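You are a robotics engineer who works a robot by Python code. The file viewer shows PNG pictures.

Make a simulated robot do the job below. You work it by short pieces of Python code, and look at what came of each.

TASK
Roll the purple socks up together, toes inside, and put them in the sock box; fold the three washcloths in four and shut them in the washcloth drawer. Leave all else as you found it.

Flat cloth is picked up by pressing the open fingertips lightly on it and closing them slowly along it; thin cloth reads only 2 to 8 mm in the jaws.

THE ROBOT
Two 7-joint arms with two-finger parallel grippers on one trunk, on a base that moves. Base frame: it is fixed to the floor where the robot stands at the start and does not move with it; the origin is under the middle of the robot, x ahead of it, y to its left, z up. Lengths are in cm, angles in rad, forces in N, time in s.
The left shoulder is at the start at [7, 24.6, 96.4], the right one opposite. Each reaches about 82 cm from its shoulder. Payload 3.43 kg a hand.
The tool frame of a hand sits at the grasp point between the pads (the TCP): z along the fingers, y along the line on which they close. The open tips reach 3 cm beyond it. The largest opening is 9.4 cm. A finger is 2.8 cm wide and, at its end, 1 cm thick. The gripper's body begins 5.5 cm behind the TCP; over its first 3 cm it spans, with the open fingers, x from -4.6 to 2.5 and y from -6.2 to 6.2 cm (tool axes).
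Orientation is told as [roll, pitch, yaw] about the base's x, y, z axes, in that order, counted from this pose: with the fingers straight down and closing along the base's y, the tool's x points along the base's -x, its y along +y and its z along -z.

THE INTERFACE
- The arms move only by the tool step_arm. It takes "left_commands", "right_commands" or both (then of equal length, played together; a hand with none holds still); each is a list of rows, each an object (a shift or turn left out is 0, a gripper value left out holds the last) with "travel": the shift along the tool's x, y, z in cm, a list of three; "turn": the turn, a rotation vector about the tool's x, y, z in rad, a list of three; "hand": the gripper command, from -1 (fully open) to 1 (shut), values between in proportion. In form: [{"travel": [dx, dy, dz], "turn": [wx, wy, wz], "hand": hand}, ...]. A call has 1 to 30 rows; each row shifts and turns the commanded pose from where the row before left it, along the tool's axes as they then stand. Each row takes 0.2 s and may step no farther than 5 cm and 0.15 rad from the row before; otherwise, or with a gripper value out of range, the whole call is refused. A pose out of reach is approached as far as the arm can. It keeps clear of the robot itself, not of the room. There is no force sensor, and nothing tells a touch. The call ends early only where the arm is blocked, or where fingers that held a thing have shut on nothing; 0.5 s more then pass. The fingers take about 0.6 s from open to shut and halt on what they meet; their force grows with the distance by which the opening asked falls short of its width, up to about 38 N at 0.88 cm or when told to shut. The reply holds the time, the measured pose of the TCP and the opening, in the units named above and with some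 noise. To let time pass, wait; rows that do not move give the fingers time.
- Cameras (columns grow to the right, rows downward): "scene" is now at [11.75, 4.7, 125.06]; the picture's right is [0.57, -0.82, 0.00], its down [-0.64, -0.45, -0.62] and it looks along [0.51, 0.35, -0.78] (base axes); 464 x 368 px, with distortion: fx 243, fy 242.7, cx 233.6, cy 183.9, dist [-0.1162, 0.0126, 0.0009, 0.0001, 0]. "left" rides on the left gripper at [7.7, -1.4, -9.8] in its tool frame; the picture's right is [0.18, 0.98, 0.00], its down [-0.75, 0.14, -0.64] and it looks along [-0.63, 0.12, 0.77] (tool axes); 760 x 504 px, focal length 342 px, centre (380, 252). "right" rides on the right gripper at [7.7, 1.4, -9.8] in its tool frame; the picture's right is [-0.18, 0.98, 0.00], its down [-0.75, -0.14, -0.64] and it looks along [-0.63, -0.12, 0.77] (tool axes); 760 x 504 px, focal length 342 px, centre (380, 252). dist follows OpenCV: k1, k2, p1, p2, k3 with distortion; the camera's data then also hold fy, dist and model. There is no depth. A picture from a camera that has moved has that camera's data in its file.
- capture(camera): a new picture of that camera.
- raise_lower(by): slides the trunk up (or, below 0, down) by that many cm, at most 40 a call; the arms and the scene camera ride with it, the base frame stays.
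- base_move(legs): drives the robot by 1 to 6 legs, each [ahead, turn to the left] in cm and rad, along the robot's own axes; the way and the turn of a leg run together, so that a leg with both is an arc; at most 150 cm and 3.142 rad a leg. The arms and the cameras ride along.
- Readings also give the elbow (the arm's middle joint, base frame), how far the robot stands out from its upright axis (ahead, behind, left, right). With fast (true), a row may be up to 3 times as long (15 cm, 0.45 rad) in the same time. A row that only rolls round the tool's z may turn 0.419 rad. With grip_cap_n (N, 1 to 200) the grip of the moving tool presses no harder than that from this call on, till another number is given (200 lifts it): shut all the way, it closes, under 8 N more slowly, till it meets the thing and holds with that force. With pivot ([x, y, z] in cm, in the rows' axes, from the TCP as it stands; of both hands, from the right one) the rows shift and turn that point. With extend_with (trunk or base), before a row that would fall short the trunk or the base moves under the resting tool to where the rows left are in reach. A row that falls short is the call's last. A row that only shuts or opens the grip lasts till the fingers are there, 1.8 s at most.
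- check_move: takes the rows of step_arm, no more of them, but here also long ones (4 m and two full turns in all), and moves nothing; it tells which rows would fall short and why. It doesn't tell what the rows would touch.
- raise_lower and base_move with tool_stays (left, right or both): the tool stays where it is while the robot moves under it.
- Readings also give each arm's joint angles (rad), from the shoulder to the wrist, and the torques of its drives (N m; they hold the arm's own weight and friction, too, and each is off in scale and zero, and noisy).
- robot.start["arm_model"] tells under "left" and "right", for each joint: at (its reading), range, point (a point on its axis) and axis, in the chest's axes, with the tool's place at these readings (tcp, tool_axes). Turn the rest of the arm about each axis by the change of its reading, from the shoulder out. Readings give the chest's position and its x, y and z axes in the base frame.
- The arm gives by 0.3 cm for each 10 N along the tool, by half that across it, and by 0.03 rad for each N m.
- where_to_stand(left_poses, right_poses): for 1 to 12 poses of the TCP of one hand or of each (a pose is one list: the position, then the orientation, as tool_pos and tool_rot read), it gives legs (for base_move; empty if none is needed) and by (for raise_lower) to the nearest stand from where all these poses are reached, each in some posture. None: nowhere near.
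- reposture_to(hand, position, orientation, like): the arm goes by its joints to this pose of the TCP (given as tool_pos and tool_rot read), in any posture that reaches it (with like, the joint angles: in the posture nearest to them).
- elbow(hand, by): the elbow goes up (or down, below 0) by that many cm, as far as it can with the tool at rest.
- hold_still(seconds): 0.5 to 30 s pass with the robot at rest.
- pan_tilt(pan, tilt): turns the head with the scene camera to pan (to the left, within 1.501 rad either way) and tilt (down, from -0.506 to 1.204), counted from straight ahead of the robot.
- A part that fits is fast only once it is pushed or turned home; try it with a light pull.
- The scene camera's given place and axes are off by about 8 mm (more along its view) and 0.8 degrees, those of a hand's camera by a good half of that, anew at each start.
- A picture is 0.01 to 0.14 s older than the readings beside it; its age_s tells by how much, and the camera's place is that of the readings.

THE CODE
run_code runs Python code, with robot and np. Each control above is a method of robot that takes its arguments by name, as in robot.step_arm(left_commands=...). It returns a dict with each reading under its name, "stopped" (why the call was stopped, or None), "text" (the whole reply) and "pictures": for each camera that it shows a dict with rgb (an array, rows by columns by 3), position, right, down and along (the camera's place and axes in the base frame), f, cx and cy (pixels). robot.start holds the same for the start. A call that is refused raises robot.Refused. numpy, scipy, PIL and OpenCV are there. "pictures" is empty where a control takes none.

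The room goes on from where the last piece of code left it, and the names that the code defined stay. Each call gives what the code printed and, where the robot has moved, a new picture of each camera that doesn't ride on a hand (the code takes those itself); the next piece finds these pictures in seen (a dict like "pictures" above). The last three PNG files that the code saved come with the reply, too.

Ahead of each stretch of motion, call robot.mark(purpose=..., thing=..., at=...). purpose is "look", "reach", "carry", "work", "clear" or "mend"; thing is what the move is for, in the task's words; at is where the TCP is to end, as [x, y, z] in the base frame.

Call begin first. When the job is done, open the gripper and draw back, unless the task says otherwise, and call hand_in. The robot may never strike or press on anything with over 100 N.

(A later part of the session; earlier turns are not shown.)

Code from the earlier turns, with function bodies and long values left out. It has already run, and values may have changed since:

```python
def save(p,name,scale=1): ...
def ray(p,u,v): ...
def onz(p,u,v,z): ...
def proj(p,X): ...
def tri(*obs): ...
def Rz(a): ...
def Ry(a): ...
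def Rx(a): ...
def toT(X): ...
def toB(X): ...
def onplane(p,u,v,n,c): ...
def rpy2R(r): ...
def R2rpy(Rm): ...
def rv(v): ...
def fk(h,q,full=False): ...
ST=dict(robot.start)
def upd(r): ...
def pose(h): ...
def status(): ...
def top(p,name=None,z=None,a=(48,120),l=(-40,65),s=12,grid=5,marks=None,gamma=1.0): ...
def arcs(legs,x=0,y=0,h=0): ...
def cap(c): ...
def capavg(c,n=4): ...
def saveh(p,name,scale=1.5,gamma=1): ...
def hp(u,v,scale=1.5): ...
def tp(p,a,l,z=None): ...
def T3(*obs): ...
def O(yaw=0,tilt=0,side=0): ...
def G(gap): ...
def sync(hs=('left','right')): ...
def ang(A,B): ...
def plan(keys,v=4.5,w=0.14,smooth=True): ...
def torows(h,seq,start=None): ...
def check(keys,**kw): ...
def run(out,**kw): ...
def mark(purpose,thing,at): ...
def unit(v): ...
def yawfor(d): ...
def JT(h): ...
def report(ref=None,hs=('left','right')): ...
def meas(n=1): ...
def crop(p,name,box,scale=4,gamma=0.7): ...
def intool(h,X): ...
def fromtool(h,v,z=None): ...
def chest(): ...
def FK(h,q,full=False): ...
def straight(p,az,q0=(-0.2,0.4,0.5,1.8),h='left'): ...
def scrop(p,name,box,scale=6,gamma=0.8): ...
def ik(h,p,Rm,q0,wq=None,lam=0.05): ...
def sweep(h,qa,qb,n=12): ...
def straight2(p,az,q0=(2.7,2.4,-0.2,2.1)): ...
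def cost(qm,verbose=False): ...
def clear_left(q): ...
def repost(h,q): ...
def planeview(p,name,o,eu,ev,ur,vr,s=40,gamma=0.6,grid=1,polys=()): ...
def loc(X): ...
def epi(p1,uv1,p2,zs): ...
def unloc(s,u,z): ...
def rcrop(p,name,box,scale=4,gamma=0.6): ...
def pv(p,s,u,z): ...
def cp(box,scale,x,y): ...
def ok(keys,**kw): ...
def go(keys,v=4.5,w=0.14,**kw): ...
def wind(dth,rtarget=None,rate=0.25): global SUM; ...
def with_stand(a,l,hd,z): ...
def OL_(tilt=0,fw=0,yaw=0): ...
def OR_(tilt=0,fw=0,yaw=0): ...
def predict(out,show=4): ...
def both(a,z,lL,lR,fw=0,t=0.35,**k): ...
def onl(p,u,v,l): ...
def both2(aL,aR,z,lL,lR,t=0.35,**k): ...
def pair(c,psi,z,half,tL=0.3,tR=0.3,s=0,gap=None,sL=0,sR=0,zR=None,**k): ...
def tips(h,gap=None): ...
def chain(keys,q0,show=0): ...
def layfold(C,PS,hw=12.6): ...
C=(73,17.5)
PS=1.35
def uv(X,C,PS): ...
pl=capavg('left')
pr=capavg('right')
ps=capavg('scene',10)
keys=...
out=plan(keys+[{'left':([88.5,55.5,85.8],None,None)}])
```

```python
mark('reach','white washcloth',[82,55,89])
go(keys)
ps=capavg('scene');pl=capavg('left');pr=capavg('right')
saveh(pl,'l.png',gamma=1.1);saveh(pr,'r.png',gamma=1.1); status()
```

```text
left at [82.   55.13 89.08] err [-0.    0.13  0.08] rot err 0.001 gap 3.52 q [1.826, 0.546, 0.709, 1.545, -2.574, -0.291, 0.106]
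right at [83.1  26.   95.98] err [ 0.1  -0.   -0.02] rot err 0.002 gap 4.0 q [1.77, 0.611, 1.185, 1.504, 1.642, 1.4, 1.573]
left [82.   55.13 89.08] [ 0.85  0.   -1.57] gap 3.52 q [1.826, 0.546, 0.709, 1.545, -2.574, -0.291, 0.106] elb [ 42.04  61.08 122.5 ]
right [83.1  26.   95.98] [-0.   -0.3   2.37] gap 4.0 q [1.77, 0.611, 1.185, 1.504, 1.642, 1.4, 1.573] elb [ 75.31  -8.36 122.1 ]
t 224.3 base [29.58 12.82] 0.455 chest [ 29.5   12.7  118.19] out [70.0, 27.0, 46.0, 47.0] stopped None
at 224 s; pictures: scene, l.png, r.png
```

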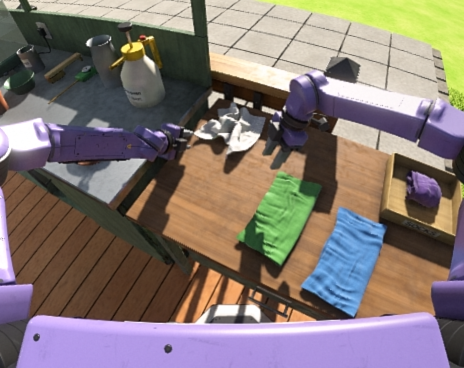

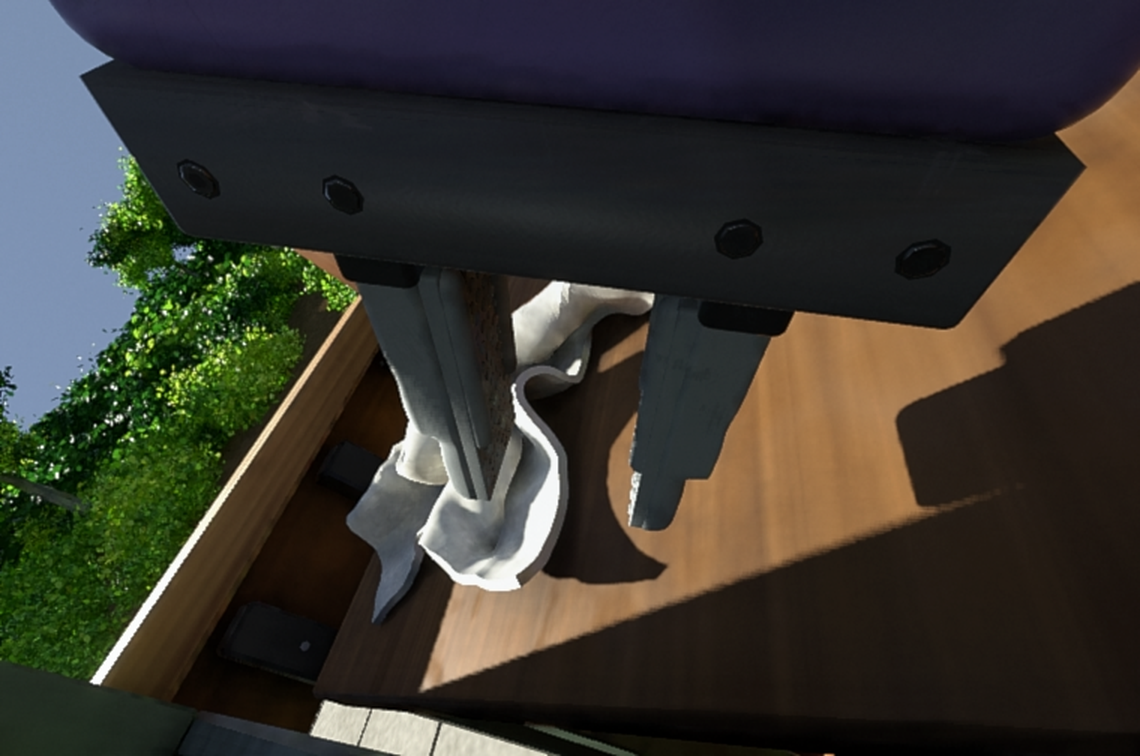

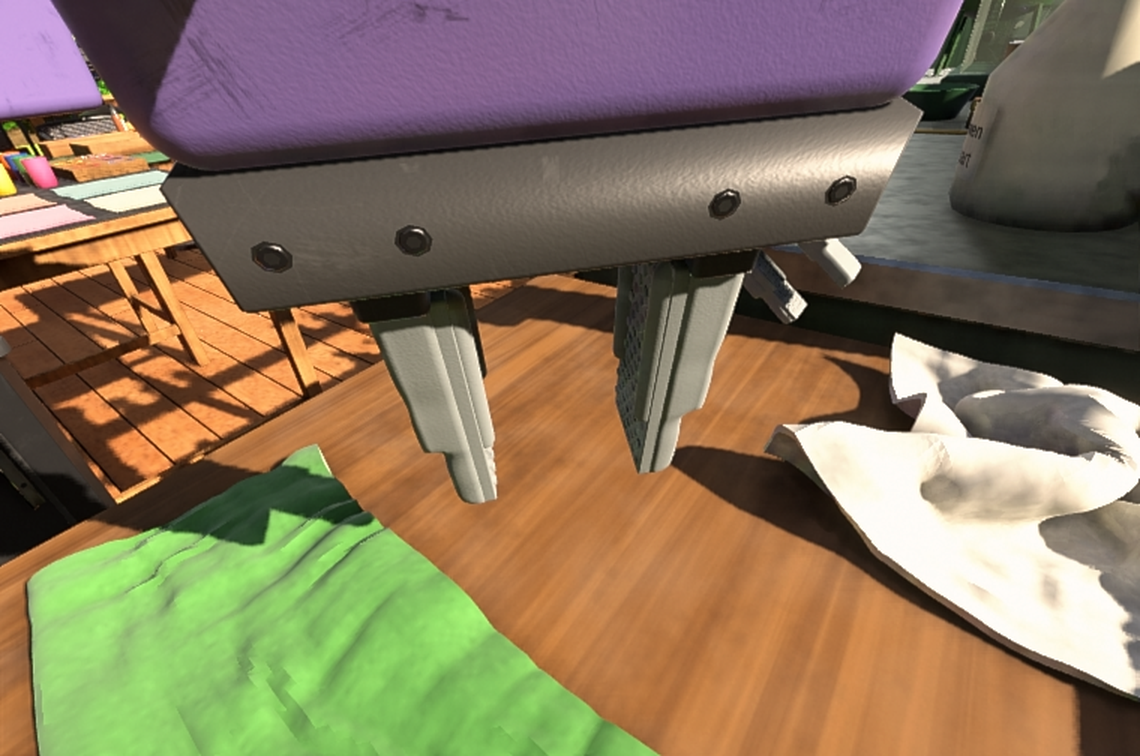

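```python
print('tip',T3((pl,*hp(518,582)),(pr,*hp(895,335))))
def curve(pa,A,pb,B,n=60):
    "points of polyline A (picture a) placed in space by matching with polyline B (picture b)"
    B=np.array(B,float); Bs=np.concatenate([np.linspace(B[i],B[i+1],n) for i in range(len(B)-1)])
    for a in A:
        res=[T3((pa,*hp(*a)),(pb,*hp(*b))) for b in Bs]; i=int(np.argmin([r[1][0] for r in res])); print(a,Bs[i].round(),res[i])
curve(pl,[(540,560),(556,530),(563,490),(556,450)],pr,[(895,335),(892,360),(891,385),(894,402),(925,393)])
curve(pl,[(490,584),(455,574),(420,540)],pr,[(895,335),(930,347),(980,362),(1040,375)])
crop(pl,'l.png',(380,350,680,640),scale=5,gamma=1.1)
crop(pr,'r.png',(740,230,1060,480),scale=5,gamma=1.1)
```

```text
tip (array([88.8 , 57.17, 84.61]), [0.38, 0.38])
(540, 560) [895. 337.] (array([88.61, 56.45, 84.48]), [0.0, 0.0])
(556, 530) [893. 353.] (array([88.84, 55.05, 83.92]), [0.0, 0.0])
(563, 490) [892. 367.] (array([89.06, 53.28, 83.84]), [0.0, 0.0])
(556, 450) [892. 367.] (array([89.07, 51.81, 84.6 ]), [0.0, 0.0])
(490, 584) [956. 355.] (array([92.34, 56.65, 84.03]), [0.0, 0.0])
(455, 574) [1011.  369.] (array([95.2 , 55.94, 84.26]), [0.0, 0.0])
(420, 540) [1040.  375.] (array([96.56, 54.56, 85.39]), [0.44, 0.44])
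at 224 s; pictures: l.png, r.png
```

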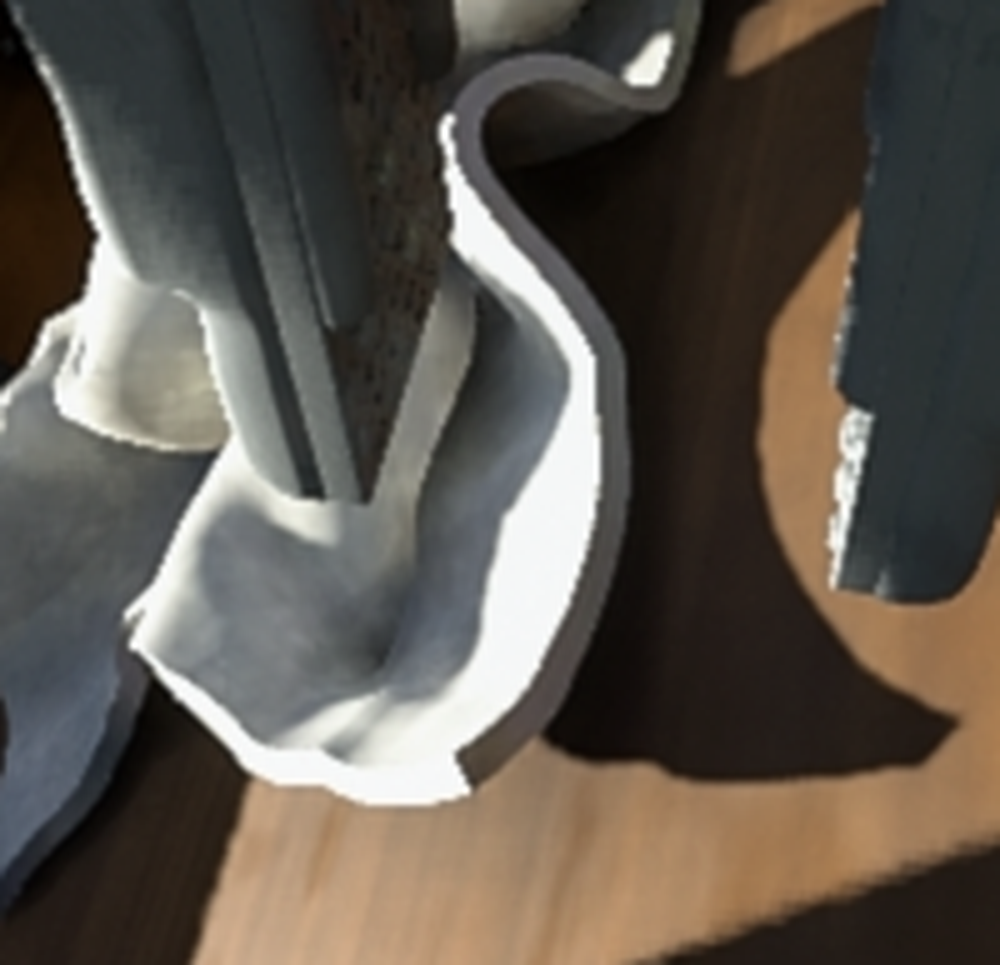

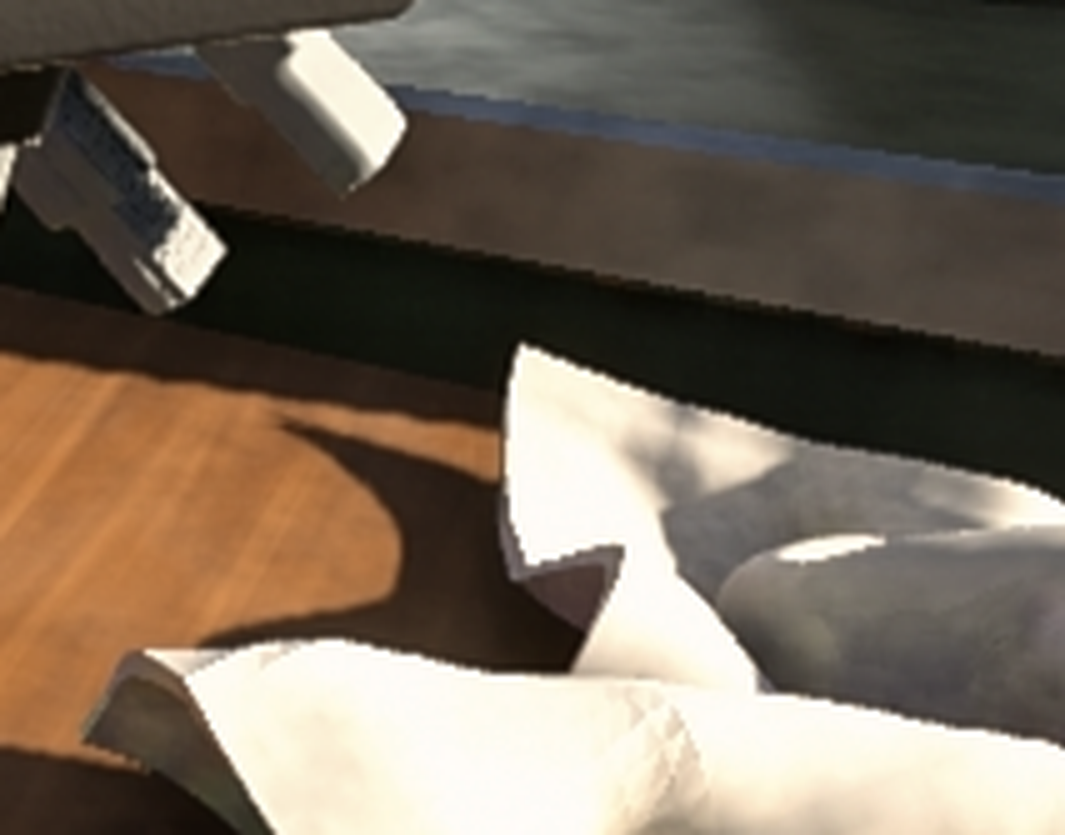

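```python
mark('reach','white washcloth',[89.2,55.7,85.95])
go([{'left':([85,55.7,86.1],None,2.6),'n':3},{'left':([89.2,55.7,85.95],None,2.6),'n':3}])
pl=capavg('left');pr=capavg('right')
crop(pl,'l.png',(380,300,760,680),scale=4,gamma=0.9)
crop(pr,'r.png',(740,230,1060,480),scale=5,gamma=1.1)
```

```text
left at [89.23 55.76 86.07] err [0.03 0.06 0.12] rot err 0.004 gap 2.62 q [1.689, 0.243, 0.597, 1.086, -2.389, -0.051, 0.002]
at 226 s; pictures: scene, l.png, r.png
```

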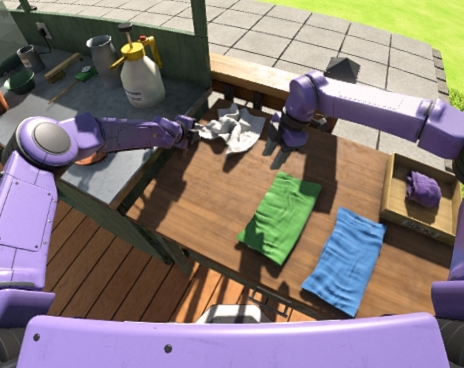

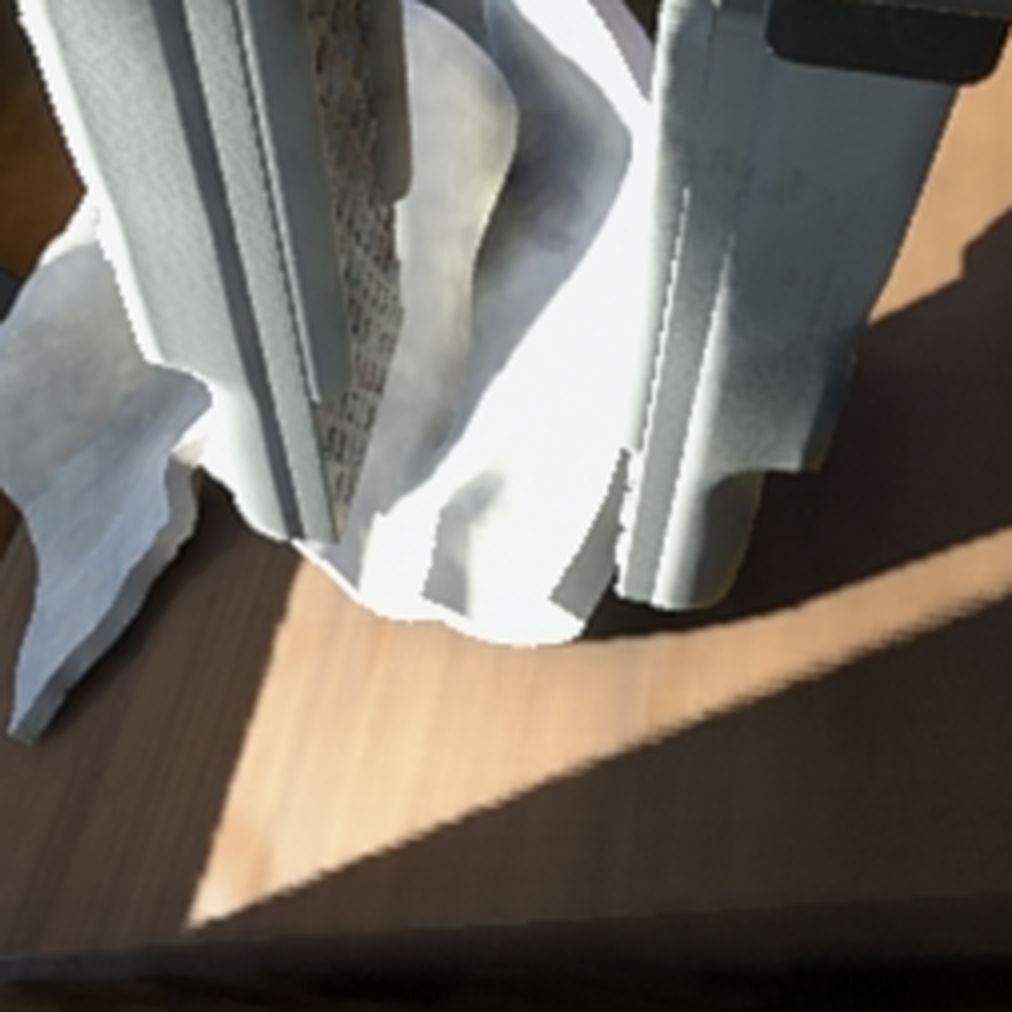

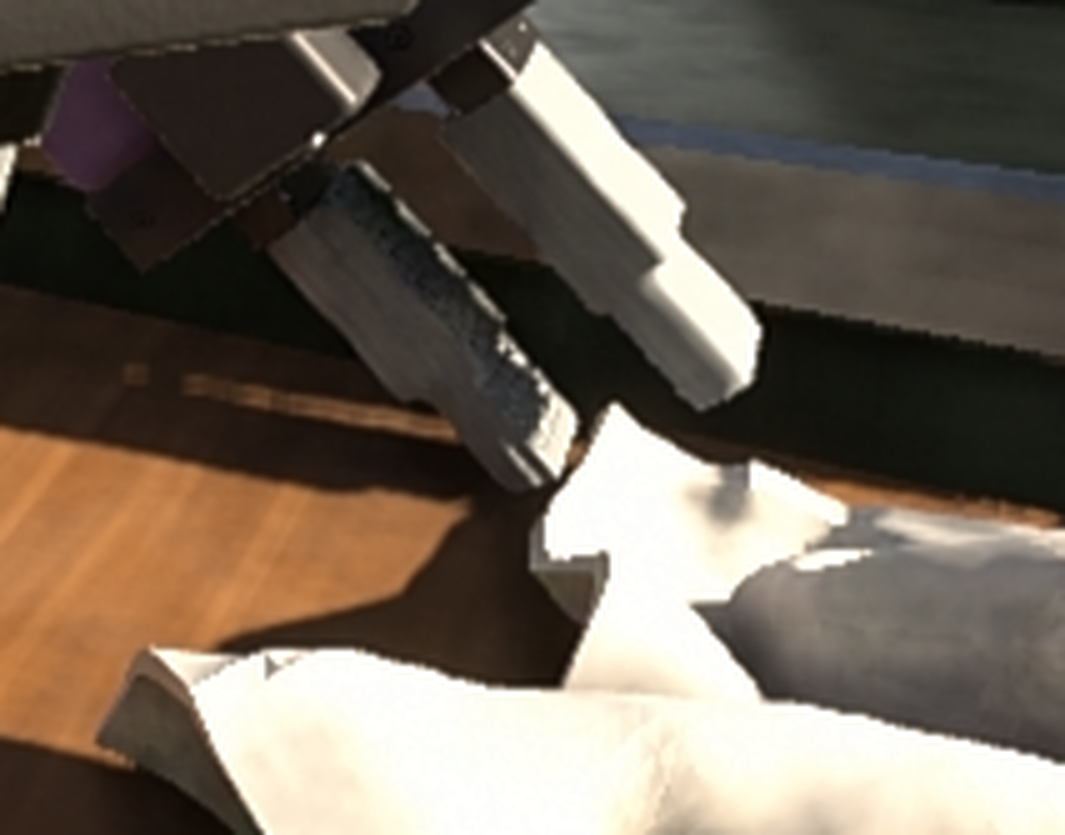

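```python
L=lambda x,y:(380+x/4*1.5-0.5,300+y/4*1.5)   # crop px -> turned picture px
Rr=lambda x,y:(740+x/5*1.5-0.5,230+y/5*1.5-0.5)
print('tip top',T3((pl,*hp(*L(552,600))),(pr,*hp(*Rr(613,402)))))
print('lower finger inner corner (left side)',T3((pl,*hp(*L(618,597))),(pr,*hp(*Rr(578,425)))))
p,Rm=pose('left'); g=ST['left_finger_gap']
for x in(1.2,-1.2):
  for y in (g/2,g/2+1,-g/2): print(x,round(y,1),p+Rm@np.array([x,y,3]))
curve(pl,[L(590,520),L(622,452)],pr,[Rr(613,402),Rr(585,450),Rr(550,505),Rr(535,540),Rr(545,560)])
crop(pr,'r.png',(860,310,1010,430),scale=10,gamma=1.0)
```

```text
tip top (array([90.62, 57.77, 83.53]), [0.28, 0.28])
lower finger inner corner (left side) (array([90.22, 57.56, 82.96]), [0.35, 0.35])
1.2 1.3 [92.35 56.95 85.07]
1.2 2.3 [93.01 56.95 85.82]
1.2 -1.3 [90.62 56.95 83.1 ]
-1.2 1.3 [92.34 54.55 85.08]
-1.2 2.3 [93.   54.55 85.83]
-1.2 -1.3 [90.61 54.55 83.11]
(600.75, 495.0) [923. 350.] (array([90.43, 57.07, 83.67]), [0.04, 0.04])
(612.75, 469.5) [920. 356.] (array([90.32, 56.28, 83.55]), [0.0, 0.0])
at 226 s; pictures: r.png
```

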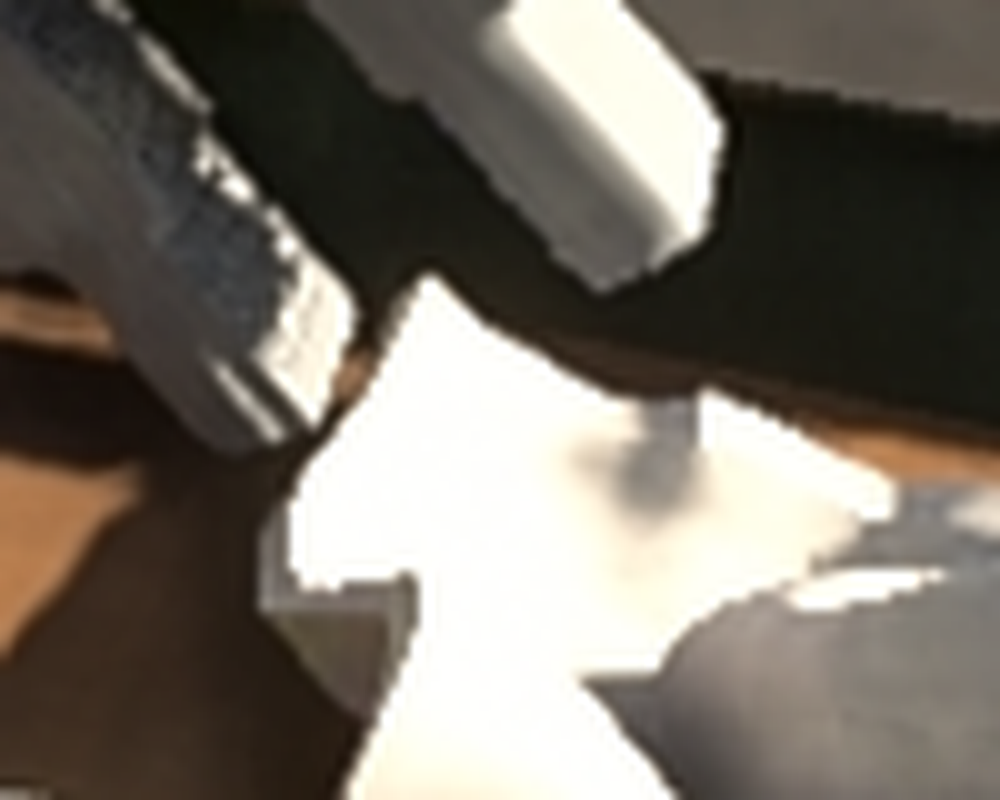

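```python
mark('mend','white washcloth',[90.3,56.5,85.5])
go([{'left':([87.9,56.1,85.8],None,2.6),'n':2},{'left':([88.2,56.5,85.5],None,2.6),'n':2}])
pl=capavg('left');pr=capavg('right')
crop(pl,'l.png',(380,300,760,680),scale=4,gamma=0.9)
crop(pr,'r.png',(840,300,1010,430),scale=10,gamma=1.0)
```

```text
left at [88.14 56.5  85.74] err [-0.06 -0.    0.24] rot err 0.004 gap 2.6 q [1.677, 0.302, 0.644, 1.124, -2.421, -0.073, -0.023]
at 227 s; pictures: scene, l.png, r.png
```

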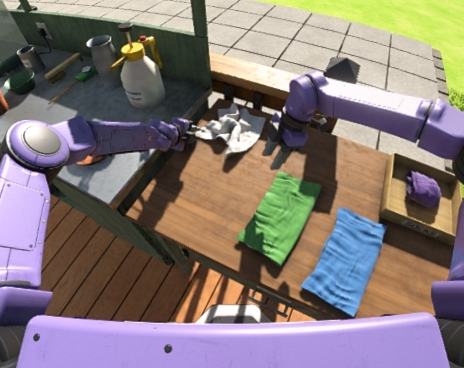

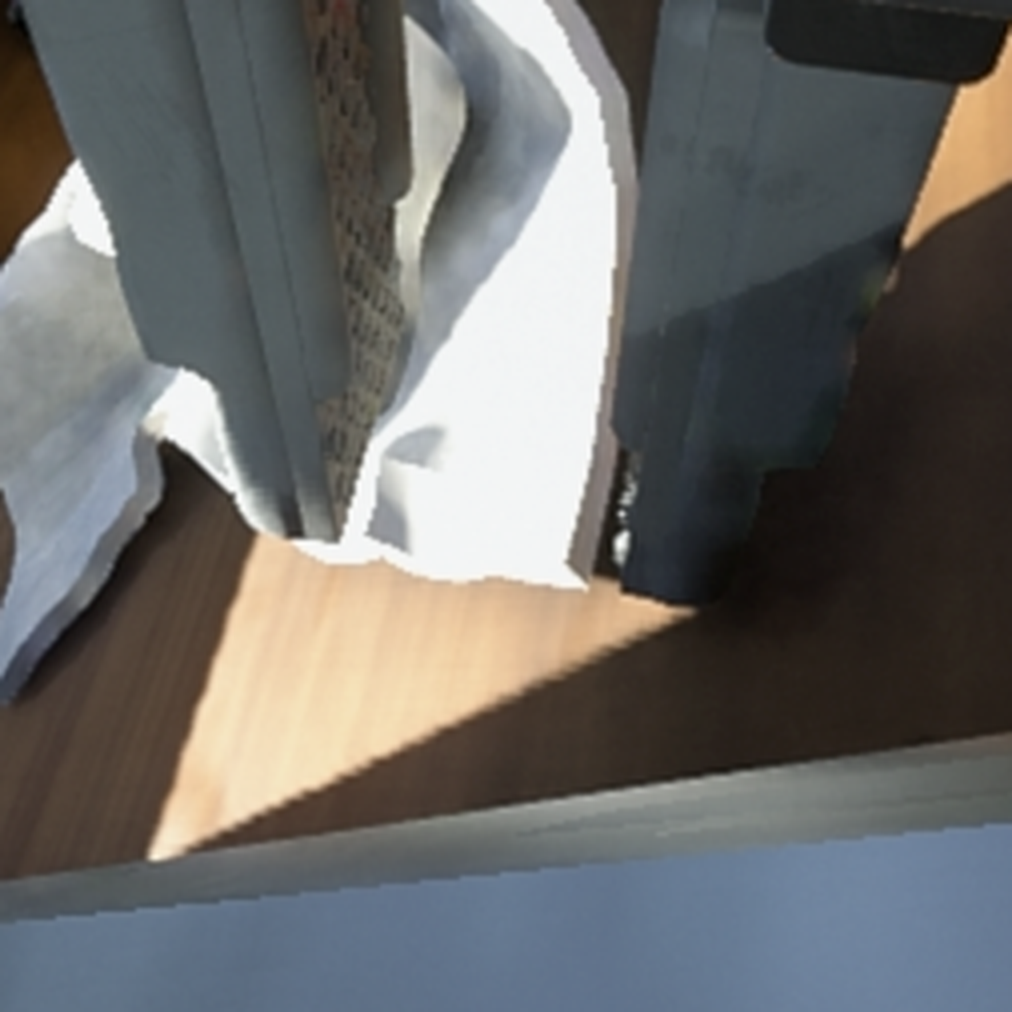

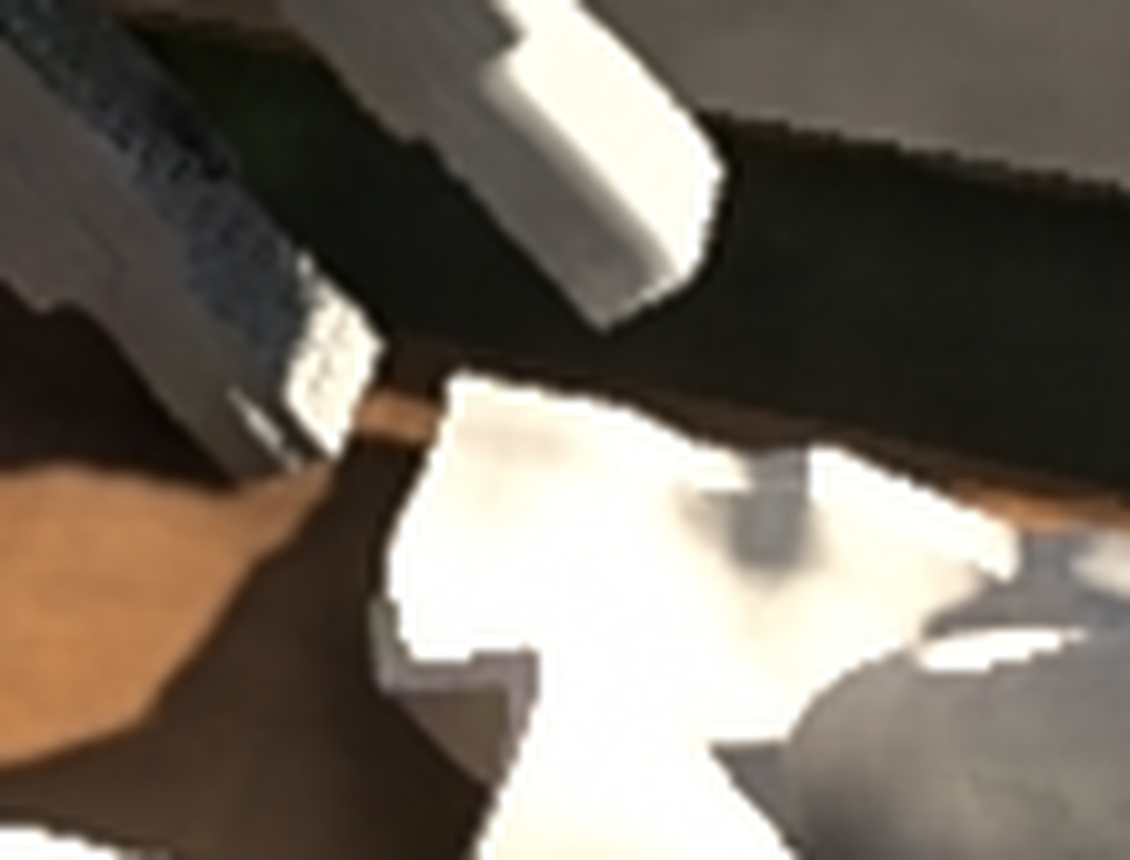

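```python
Rr2=lambda x,y:(840+x/10*1.5-0.5,300+y/10*1.5-0.5)
print('tip top',T3((pl,*hp(*L(570,563))),(pr,*hp(*Rr2(455,372)))))
top(pl,'l.png',z=82.7,a=(85,102),l=(46,62),s=45,grid=1,gamma=1.0)
q0={h:ST[h+'_joint angles'] for h in('left','right')}
for d,hd in ((10,0.455),(12,0.455)):
  with with_stand(29.55+d*np.cos(0.455),12.75+d*np.sin(0.455),hd,118.3):
    print(d,hd)
    r=chain([{'left':([89,56,89],OL_(0.05,0.6),4),'right':([88,36,93],OR_(0.3,0,0.8),4)},{'left':([92.8,56,85.3],OL_(0.15,0,0.1),4),'right':([87,42,86],OR_(0.3,0,1.2),4)},pair((85,44),0.9,103,12,0.25,0.25)]+layfold((77,38),1.4,12.3),q0)
```

```text
tip top (array([89.8 , 57.87, 82.84]), [0.3, 0.3])
10 0.455
left worst 0.03 min [ 1.43 -0.39  0.26  0.38 -2.47 -1.51 -1.19] max [ 2.93  0.71  1.08  2.45 -0.42  0.36  1.29]
right worst 0.00 min [1.51 0.09 1.1  0.92 1.52 1.29 0.72] max [2.03 0.73 1.21 1.82 1.67 2.01 1.83]
12 0.455
left worst 11.64 min [ 1.69 -0.39 -0.38  0.72 -2.85 -0.43  0.05] max [ 2.96  0.58  0.89  2.5  -2.21  1.28  2.99]
right worst 0.00 min [1.53 0.16 1.09 1.07 1.5  1.28 0.82] max [2.05 0.77 1.23 1.9  1.67 1.96 1.89]
at 227 s; pictures: l.png
```

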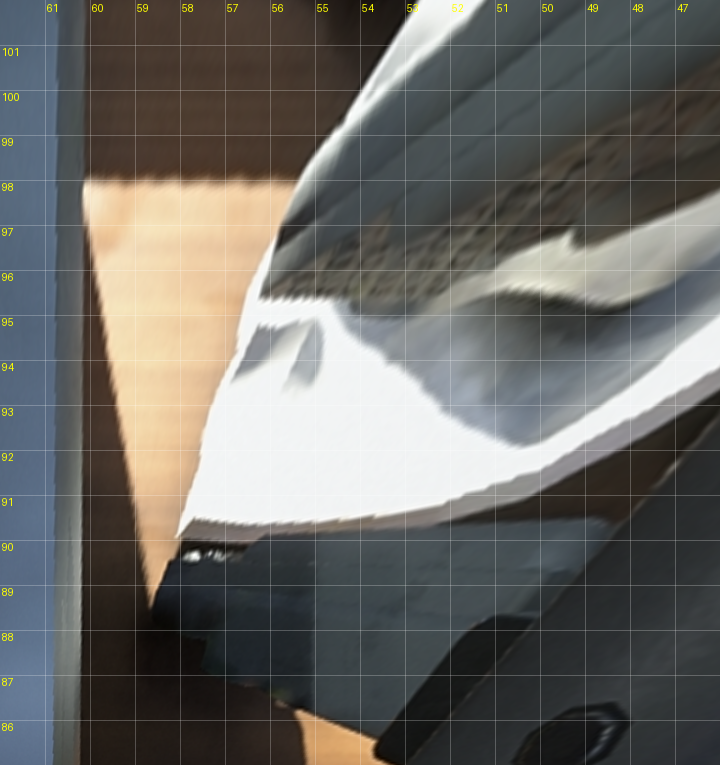

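```python
keys=[{'left':([85,55,88.5],OL_(0.25,0.75),4.1)},{'left':([83,52.5,90],OL_(0.3,0.4),4.1)},{'left':([83,52,90.5],OL_(0.15,0,0.0),4.1),'right':([77,31.5,94],OR_(0.3,0,0.9),4.5)}]
out=plan(keys); print(ok(out)); predict(out,1)
```

```text
True
left 0 [86.6  55.75 87.  ] [ 1.78  0.28  0.49  1.18 -2.45  0.14  0.02] 0.0 elb [ 47.46  56.05 121.74]
left 1 [85.  55.  88.5] [ 1.86  0.27  0.4   1.21 -2.52  0.36  0.05] 0.0 elb [ 47.19  55.89 123.75]
left 2 [84.33 54.17 89.  ] [ 1.92  0.14  0.25  1.2  -2.57  0.49  0.21] 0.0 elb [ 48.69  53.1  125.58]
left 3 [83.67 53.33 89.5 ] [ 1.96  0.04  0.14  1.17 -2.64  0.64  0.34] 0.0 elb [ 49.81  50.66 126.49]
left 4 [83.  52.5 90. ] [ 1.97 -0.04  0.06  1.12 -2.72  0.81  0.44] 0.0 elb [ 50.65  48.71 126.7 ]
left 5 [83.   52.38 90.12] [ 1.95 -0.13 -0.02  1.04 -2.79  0.93  0.55] 0.0 elb [ 51.57  46.79 126.07]
left 6 [83.   52.25 90.25] [ 1.91 -0.2  -0.12  0.94 -2.85  1.07  0.62] 0.0 elb [ 52.4   45.1  124.86]
left 7 [83.   52.12 90.38] [ 1.84 -0.29 -0.28  0.82 -2.85  1.26  0.64] 0.0 elb [ 53.18  43.39 122.88]
left 8 [83.  52.  90.5] [ 1.73 -0.34 -0.47  0.64 -2.85  1.47  0.65] 0.01 elb [ 53.64  42.63 120.07]
right 0 [83. 26. 96.] [1.77 0.61 1.18 1.5  1.64 1.4  1.57] 0.0 elb [ 75.3   -8.34 122.13]
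right 1 [83. 26. 96.] [1.77 0.61 1.18 1.5  1.64 1.4  1.57] 0.0 elb [ 75.3   -8.34 122.13]
right 2 [83. 26. 96.] [1.77 0.61 1.18 1.5  1.64 1.4  1.57] 0.0 elb [ 75.3   -8.34 122.13]
right 3 [83. 26. 96.] [1.77 0.61 1.18 1.5  1.64 1.4  1.57] 0.0 elb [ 75.3   -8.34 122.13]
right 4 [83. 26. 96.] [1.77 0.61 1.18 1.5  1.64 1.4  1.57] 0.0 elb [ 75.3   -8.34 122.13]
right 5 [81.5  27.38 95.5 ] [1.76 0.57 1.19 1.52 1.64 1.38 1.6 ] 0.0 elb [ 75.38  -7.31 121.93]
right 6 [80.   28.75 95.  ] [1.74 0.54 1.2  1.52 1.63 1.36 1.63] 0.0 elb [ 75.42  -6.2  121.72]
right 7 [78.5  30.12 94.5 ] [1.73 0.5  1.2  1.52 1.63 1.35 1.65] 0.0 elb [ 75.41  -5.01 121.48]
right 8 [77.  31.5 94. ] [1.72 0.45 1.21 1.52 1.63 1.34 1.67] 0.0 elb [ 75.35  -3.75 121.22]
at 227 s; pictures: scene
```

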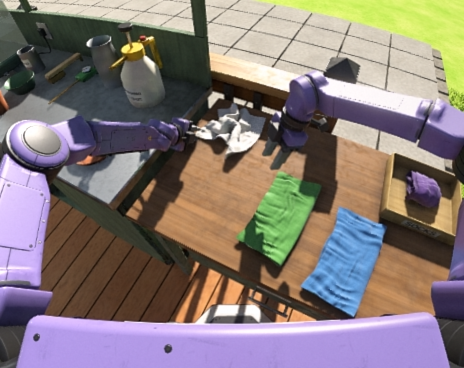

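```python
keys=[{'left':([85.5,55,88],OL_(-0.15,0.75),4.1)},{'left':([83.5,53,90],OL_(-0.15,0.35),4.1),'right':([80,29,95],OR_(0.3,0,0.85),4.5)},{'left':([83,52,90.5],OL_(0.12,0,0.0),4.1),'right':([77,31.5,94],OR_(0.3,0,0.9),4.5)}]
out=plan(keys); print(ok(out)); predict({'left':out['left']},1)
```

```text
True
left 0 [86.85 55.75 86.75] [ 1.78  0.27  0.57  1.25 -2.31 -0.21  0.03] 0.0 elb [ 47.71  55.73 121.69]
left 1 [85.5 55.  88. ] [ 1.88  0.22  0.5   1.35 -2.17 -0.32  0.05] 0.0 elb [ 48.06  54.51 124.44]
left 2 [84.83 54.33 88.67] [ 1.87  0.26  0.61  1.33 -1.61 -0.46 -0.51] 0.02 elb [ 47.53  55.25 124.36]
left 3 [84.17 53.67 89.33] [ 1.85  0.28  0.72  1.29 -1.33 -0.68 -0.74] 0.01 elb [ 47.41  55.57 123.85]
left 4 [83.5 53.  90. ] [ 1.83  0.26  0.79  1.22 -1.13 -0.88 -0.84] 0.0 elb [ 47.88  55.08 123.51]
left 5 [83.38 52.75 90.12] [ 1.77  0.27  0.87  1.13 -0.97 -1.02 -0.97] 0.0 elb [ 48.1   55.12 122.18]
left 6 [83.25 52.5  90.25] [ 1.72  0.25  0.94  1.01 -0.83 -1.17 -1.05] 0.0 elb [ 48.64  54.64 120.84]
left 7 [83.12 52.25 90.38] [ 1.66  0.2   0.99  0.86 -0.69 -1.34 -1.11] 0.0 elb [ 49.44  53.61 119.38]
left 8 [83.  52.  90.5] [ 1.6   0.13  1.05  0.66 -0.56 -1.53 -1.15] 0.01 elb [ 50.55  51.78 117.62]
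at 227 s; pictures: scene
```

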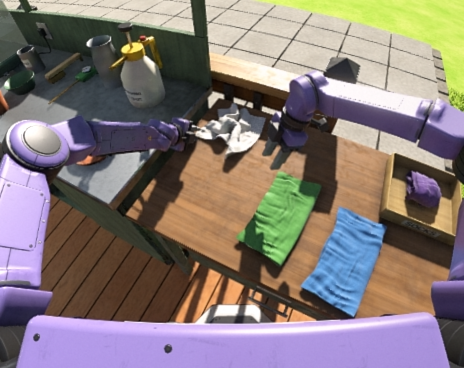

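```python
ps=capavg('scene'); top(ps,'s.png',z=87,a=(60,125),l=(45,100),s=14)
for x in ((952,205),(1000,222),(1060,229),(1130,228)): print(toT(onz(pr,*hp(*x),87.3)))
```

```text
[89.  82.7 87.3]
[93.   78.26 87.3 ]
[97.19 78.02 87.3 ]
[101.87  80.62  87.3 ]
at 227 s; pictures: s.png
```

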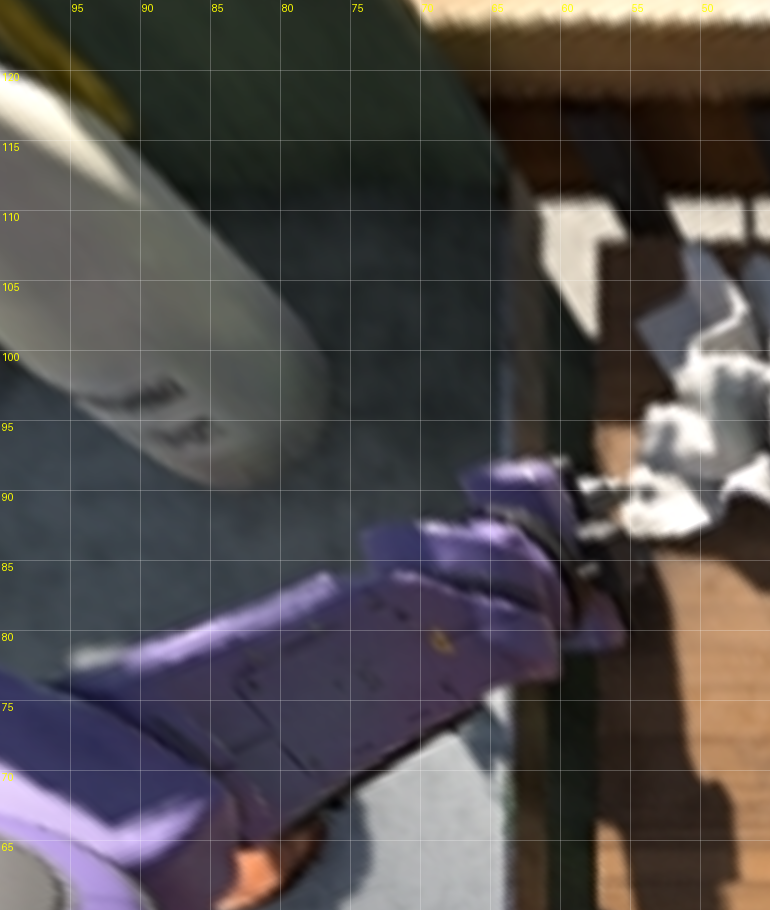

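```python
mark('mend','white washcloth',[92,56.4,90.5])
go(keys)
r=upd(robot.base_move(legs=[[10,0]])); print(r['stopped']); sync(); status()
ps=capavg('scene');pl=capavg('left');pr=capavg('right')
saveh(pl,'l.png',gamma=1.1);saveh(pr,'r.png',gamma=1.1)
```

```text
left at [82.99 52.1  90.69] err [-0.01  0.1   0.19] rot err 0.003 gap 4.09 q [1.752, -0.346, -0.452, 0.67, -2.88, 1.436, 0.67]
right at [77.03 31.48 93.97] err [ 0.03 -0.02 -0.03] rot err 0.005 gap 4.6 q [1.719, 0.454, 1.206, 1.522, 1.625, 1.337, 1.676]
None
left [92.08 56.54 90.55] [ 0.   -0.12 -1.57] gap 4.09 q [1.751, -0.346, -0.452, 0.67, -2.88, 1.436, 0.67] elb [ 62.67  46.65 120.6 ]
right [86.12 35.9  93.9 ] [ 0.   -0.3   2.46] gap 4.6 q [1.719, 0.454, 1.206, 1.522, 1.625, 1.335, 1.674] elb [ 84.41   0.7  121.2 ]
t 233.0 base [38.25 17.09] 0.455 chest [ 38.6   17.14 118.25] out [72.0, 27.0, 32.0, 42.0] stopped None
at 233 s; pictures: scene, l.png, r.png
```

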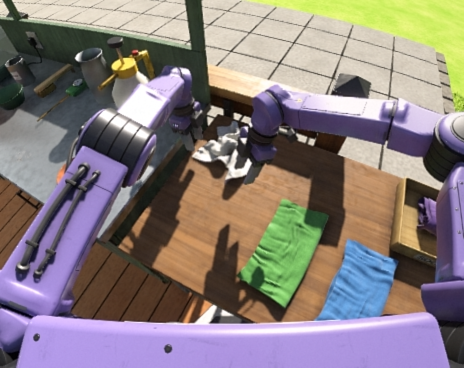

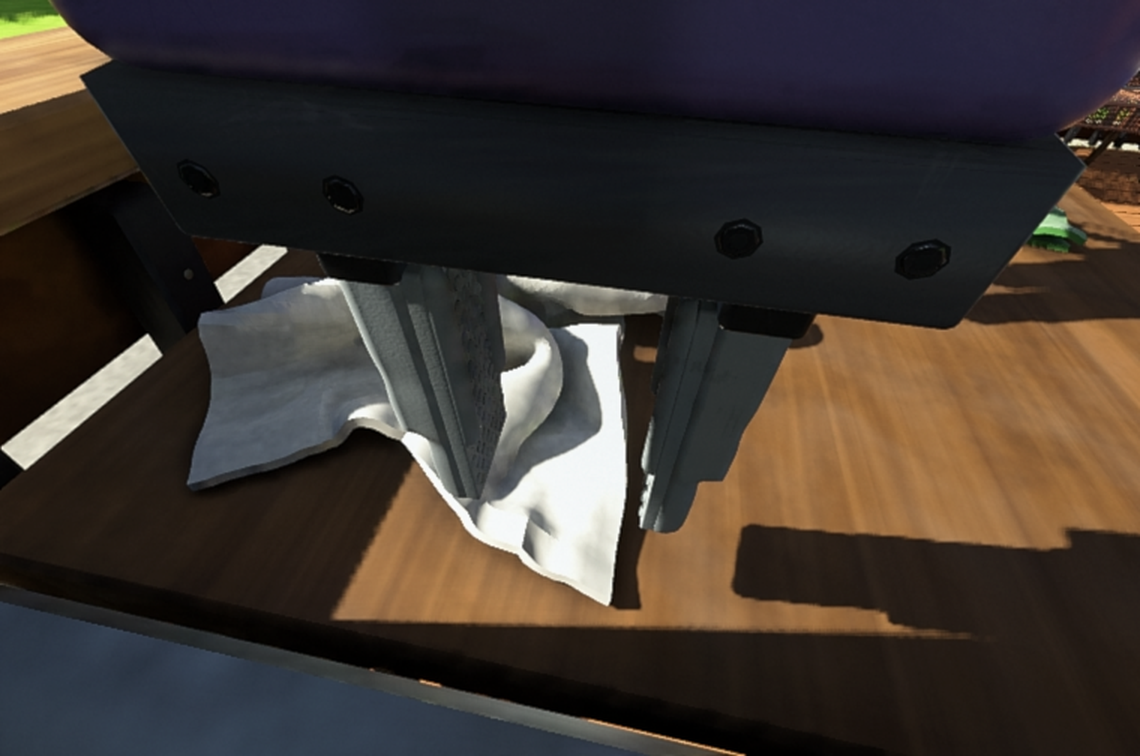

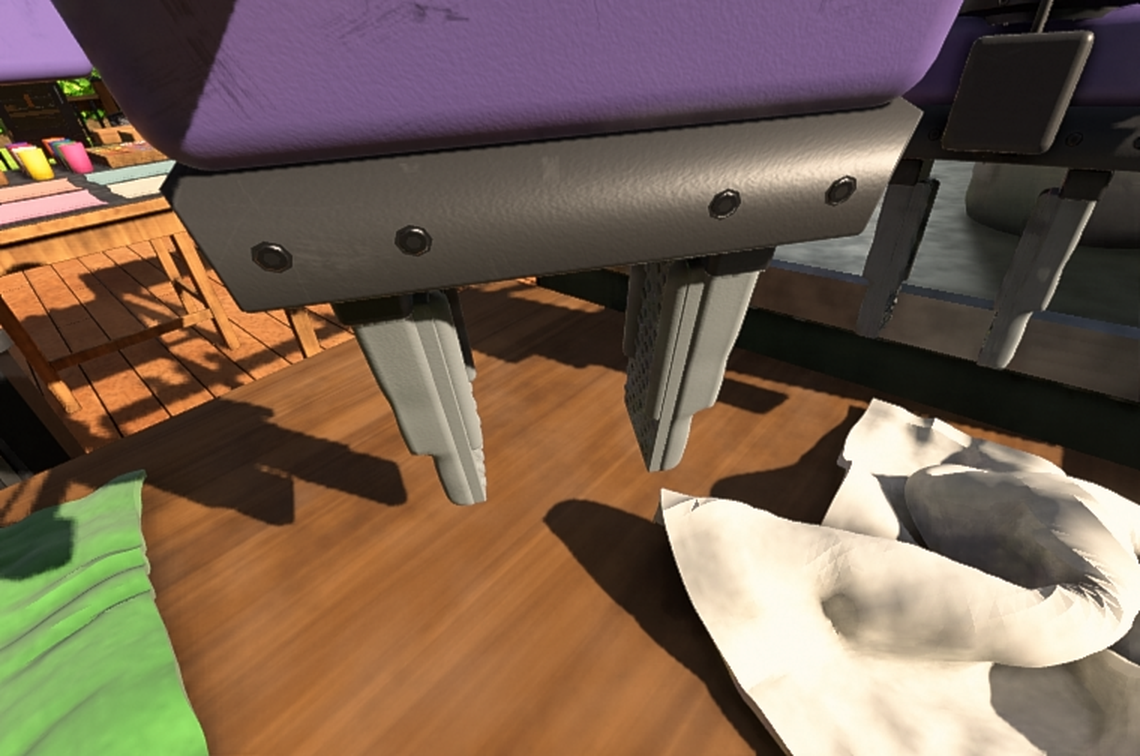

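```python
qa=np.array(ST['left_joint angles'])
qb,e=ik('left',np.array([92,56.5,90.5]),OL_(0.12),[1.6,0.13,1.05,0.66,-0.56,-1.53,-1.15]); print(qb,e)
sweep('left',qa,qb)
```

```text
[ 1.61  0.14  1.05  0.68 -0.56 -1.52 -1.15] 1.3401674567643791e-05
0.00 [92.07 56.49 90.55] dir [-0.   -0.12 -0.99] minz over table 87.4 max l 67.9 min l 52.6 wrist [ 92.1   58.79 109.41] elb [ 62.81  46.72 120.55]
0.09 [96.51 54.11 89.61] dir [ 0.25 -0.24 -0.94] minz over table 85.5 max l 67.0 min l 50.2 wrist [ 91.8   58.62 107.46] elb [ 62.69  47.64 120.07]
0.18 [100.84  52.87  90.2 ] dir [ 0.49 -0.28 -0.83] minz over table 85.6 max l 66.3 min l 49.2 wrist [ 91.58  58.28 105.89] elb [ 62.53  48.53 119.64]
0.27 [104.45  53.28  91.67] dir [ 0.69 -0.24 -0.69] minz over table 87.0 max l 66.2 min l 49.5 wrist [ 91.43  57.84 104.73] elb [ 62.35  49.4  119.25]
0.36 [106.81  55.27  93.14] dir [ 0.81 -0.11 -0.57] minz over table 88.5 max l 66.8 min l 50.9 wrist [ 91.36  57.37 104.  ] elb [ 62.13  50.26 118.9 ]
0.45 [107.59  58.24  93.85] dir [ 0.85  0.07 -0.52] minz over table 89.2 max l 67.8 min l 52.7 wrist [ 91.38  56.96 103.68] elb [ 61.88  51.12 118.6 ]
0.55 [106.76  61.22  93.45] dir [ 0.8   0.24 -0.54] minz over table 88.8 max l 69.1 min l 53.7 wrist [ 91.47  56.65 103.76] elb [ 61.59  51.97 118.35]
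0.64 [104.59  63.23  92.09] dir [ 0.68  0.35 -0.64] minz over table 87.3 max l 70.1 min l 54.1 wrist [ 91.61  56.53 104.24] elb [ 61.28  52.84 118.15]
0.73 [101.55  63.62  90.35] dir [ 0.51  0.37 -0.77] minz over table 85.7 max l 70.4 min l 53.9 wrist [ 91.77  56.64 105.07] elb [ 60.92  53.72 117.99]
0.82 [98.18 62.28 89.08] dir [ 0.33  0.28 -0.9 ] minz over table 84.7 max l 70.2 min l 53.3 wrist [ 91.92  57.03 106.23] elb [ 60.52  54.61 117.87]
0.91 [94.92 59.63 89.  ] dir [ 0.15  0.1  -0.98] minz over table 85.4 max l 69.2 min l 52.9 wrist [ 92.01  57.73 107.68] elb [ 60.07  55.54 117.79]
1.00 [92.  56.5 90.5] dir [-0.   -0.12 -0.99] minz over table 87.4 max l 67.9 min l 52.6 wrist [ 92.    58.77 109.36] elb [ 59.57  56.48 117.74]
at 233 s; pictures: none, as the robot has not moved
```

```python
for tgt in ([85,52,97],[84,54,97]):
    keys=[{'left':(tgt,OL_(0.12,0.0),None)}]; out=plan(keys); print(tgt,ok(out))
    q=qa.copy()
    for p,Rm,g in out['left']: q,e=ik('left',p,Rm,q,lam=0.3)
    print(q,e)
    qb2,e=ik('left',np.array([86,54,96.]),OL_(0.12),qb); print(qb2,e); sweep('left',q,qb2,7)
```

```text
CHECK: left hand would fall short: row 1, 2, 3 (row 1: the arm would meet the robot's body; short by 1.2 cm and 0.0 rad; another posture of the arm reaches the last pose; with extend_with the robot looks for a place from which the rows are in reach)
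[85, 52, 97] False
[ 2.29 -0.39 -0.12  1.39 -2.85  1.14  0.66] 1.0779397094574281
[ 1.86  0.4   1.    1.27 -0.63 -1.43 -0.93] 0.0001734453309170168
0.00 [84.71 52.27 96.82] dir [ 0.03 -0.14 -0.99] minz over table 93.6 max l 63.9 min l 48.5 wrist [ 84.23  54.94 115.63] elb [ 58.82  42.41 133.65]
0.17 [92.23 48.16 95.45] dir [ 0.4  -0.27 -0.88] minz over table 91.0 max l 61.3 min l 44.7 wrist [ 84.67  53.34 112.09] elb [ 59.15  46.02 132.65]
0.33 [97.75 48.15 96.55] dir [ 0.67 -0.19 -0.72] minz over table 91.8 max l 60.3 min l 44.6 wrist [ 85.08  51.82 110.22] elb [ 59.09  49.56 131.36]
0.50 [99.46 51.45 96.96] dir [ 0.73  0.02 -0.68] minz over table 92.3 max l 61.4 min l 46.2 wrist [ 85.53  50.98 109.87] elb [ 58.62  52.98 129.84]
0.67 [97.02 54.69 95.69] dir [ 0.58  0.18 -0.79] minz over table 91.1 max l 63.5 min l 47.2 wrist [ 85.98  51.27 110.77] elb [ 57.69  56.26 128.16]
0.83 [91.84 55.36 94.56] dir [ 0.3   0.12 -0.95] minz over table 90.5 max l 64.7 min l 48.3 wrist [ 86.23  53.01 112.56] elb [ 56.3   59.35 126.39]
1.00 [86. 54. 96.] dir [-0.   -0.12 -0.99] minz over table 92.9 max l 65.4 min l 50.1 wrist [ 86.    56.27 114.86] elb [ 54.42  62.21 124.61]
CHECK: left hand would fall short: row 1, 2, 3 (row 1: the arm would meet the robot's body; short by 0.9 cm and 0.0 rad; another posture of the arm reaches the last pose; with extend_with the robot looks for a place from which the rows are in reach)
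[84, 54, 97] False
[ 2.28 -0.39 -0.17  1.4  -2.85  1.17  0.62] 0.3171091264458106
[ 1.86  0.4   1.    1.27 -0.63 -1.43 -0.93] 0.0001734453309170168
0.00 [83.92 54.08 96.94] dir [ 0.01 -0.13 -0.99] minz over table 93.8 max l 65.5 min l 50.2 wrist [ 83.78  56.47 115.79] elb [ 58.89  42.59 133.54]
0.17 [91.58 49.82 95.03] dir [ 0.38 -0.26 -0.89] minz over table 90.6 max l 62.9 min l 46.2 wrist [ 84.3   54.67 111.89] elb [ 59.21  46.18 132.52]
0.33 [97.24 49.42 95.87] dir [ 0.66 -0.18 -0.73] minz over table 91.2 max l 61.6 min l 45.6 wrist [ 84.78  52.87 109.78] elb [ 59.13  49.68 131.22]
0.50 [99.08 52.3  96.29] dir [ 0.73  0.03 -0.69] minz over table 91.7 max l 62.2 min l 47.1 wrist [ 85.3   51.7  109.35] elb [ 58.64  53.06 129.72]
0.67 [96.76 55.2  95.18] dir [ 0.58  0.19 -0.8 ] minz over table 90.6 max l 63.9 min l 47.7 wrist [ 85.82  51.68 110.32] elb [ 57.7   56.31 128.07]
0.83 [91.71 55.57 94.28] dir [ 0.29  0.13 -0.95] minz over table 90.2 max l 64.9 min l 48.5 wrist [ 86.16  53.17 112.29] elb [ 56.3   59.37 126.34]
1.00 [86. 54. 96.] dir [-0.   -0.12 -0.99] minz over table 92.9 max l 65.4 min l 50.1 wrist [ 86.    56.27 114.86] elb [ 54.42  62.21 124.61]
at 233 s; pictures: scene
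```

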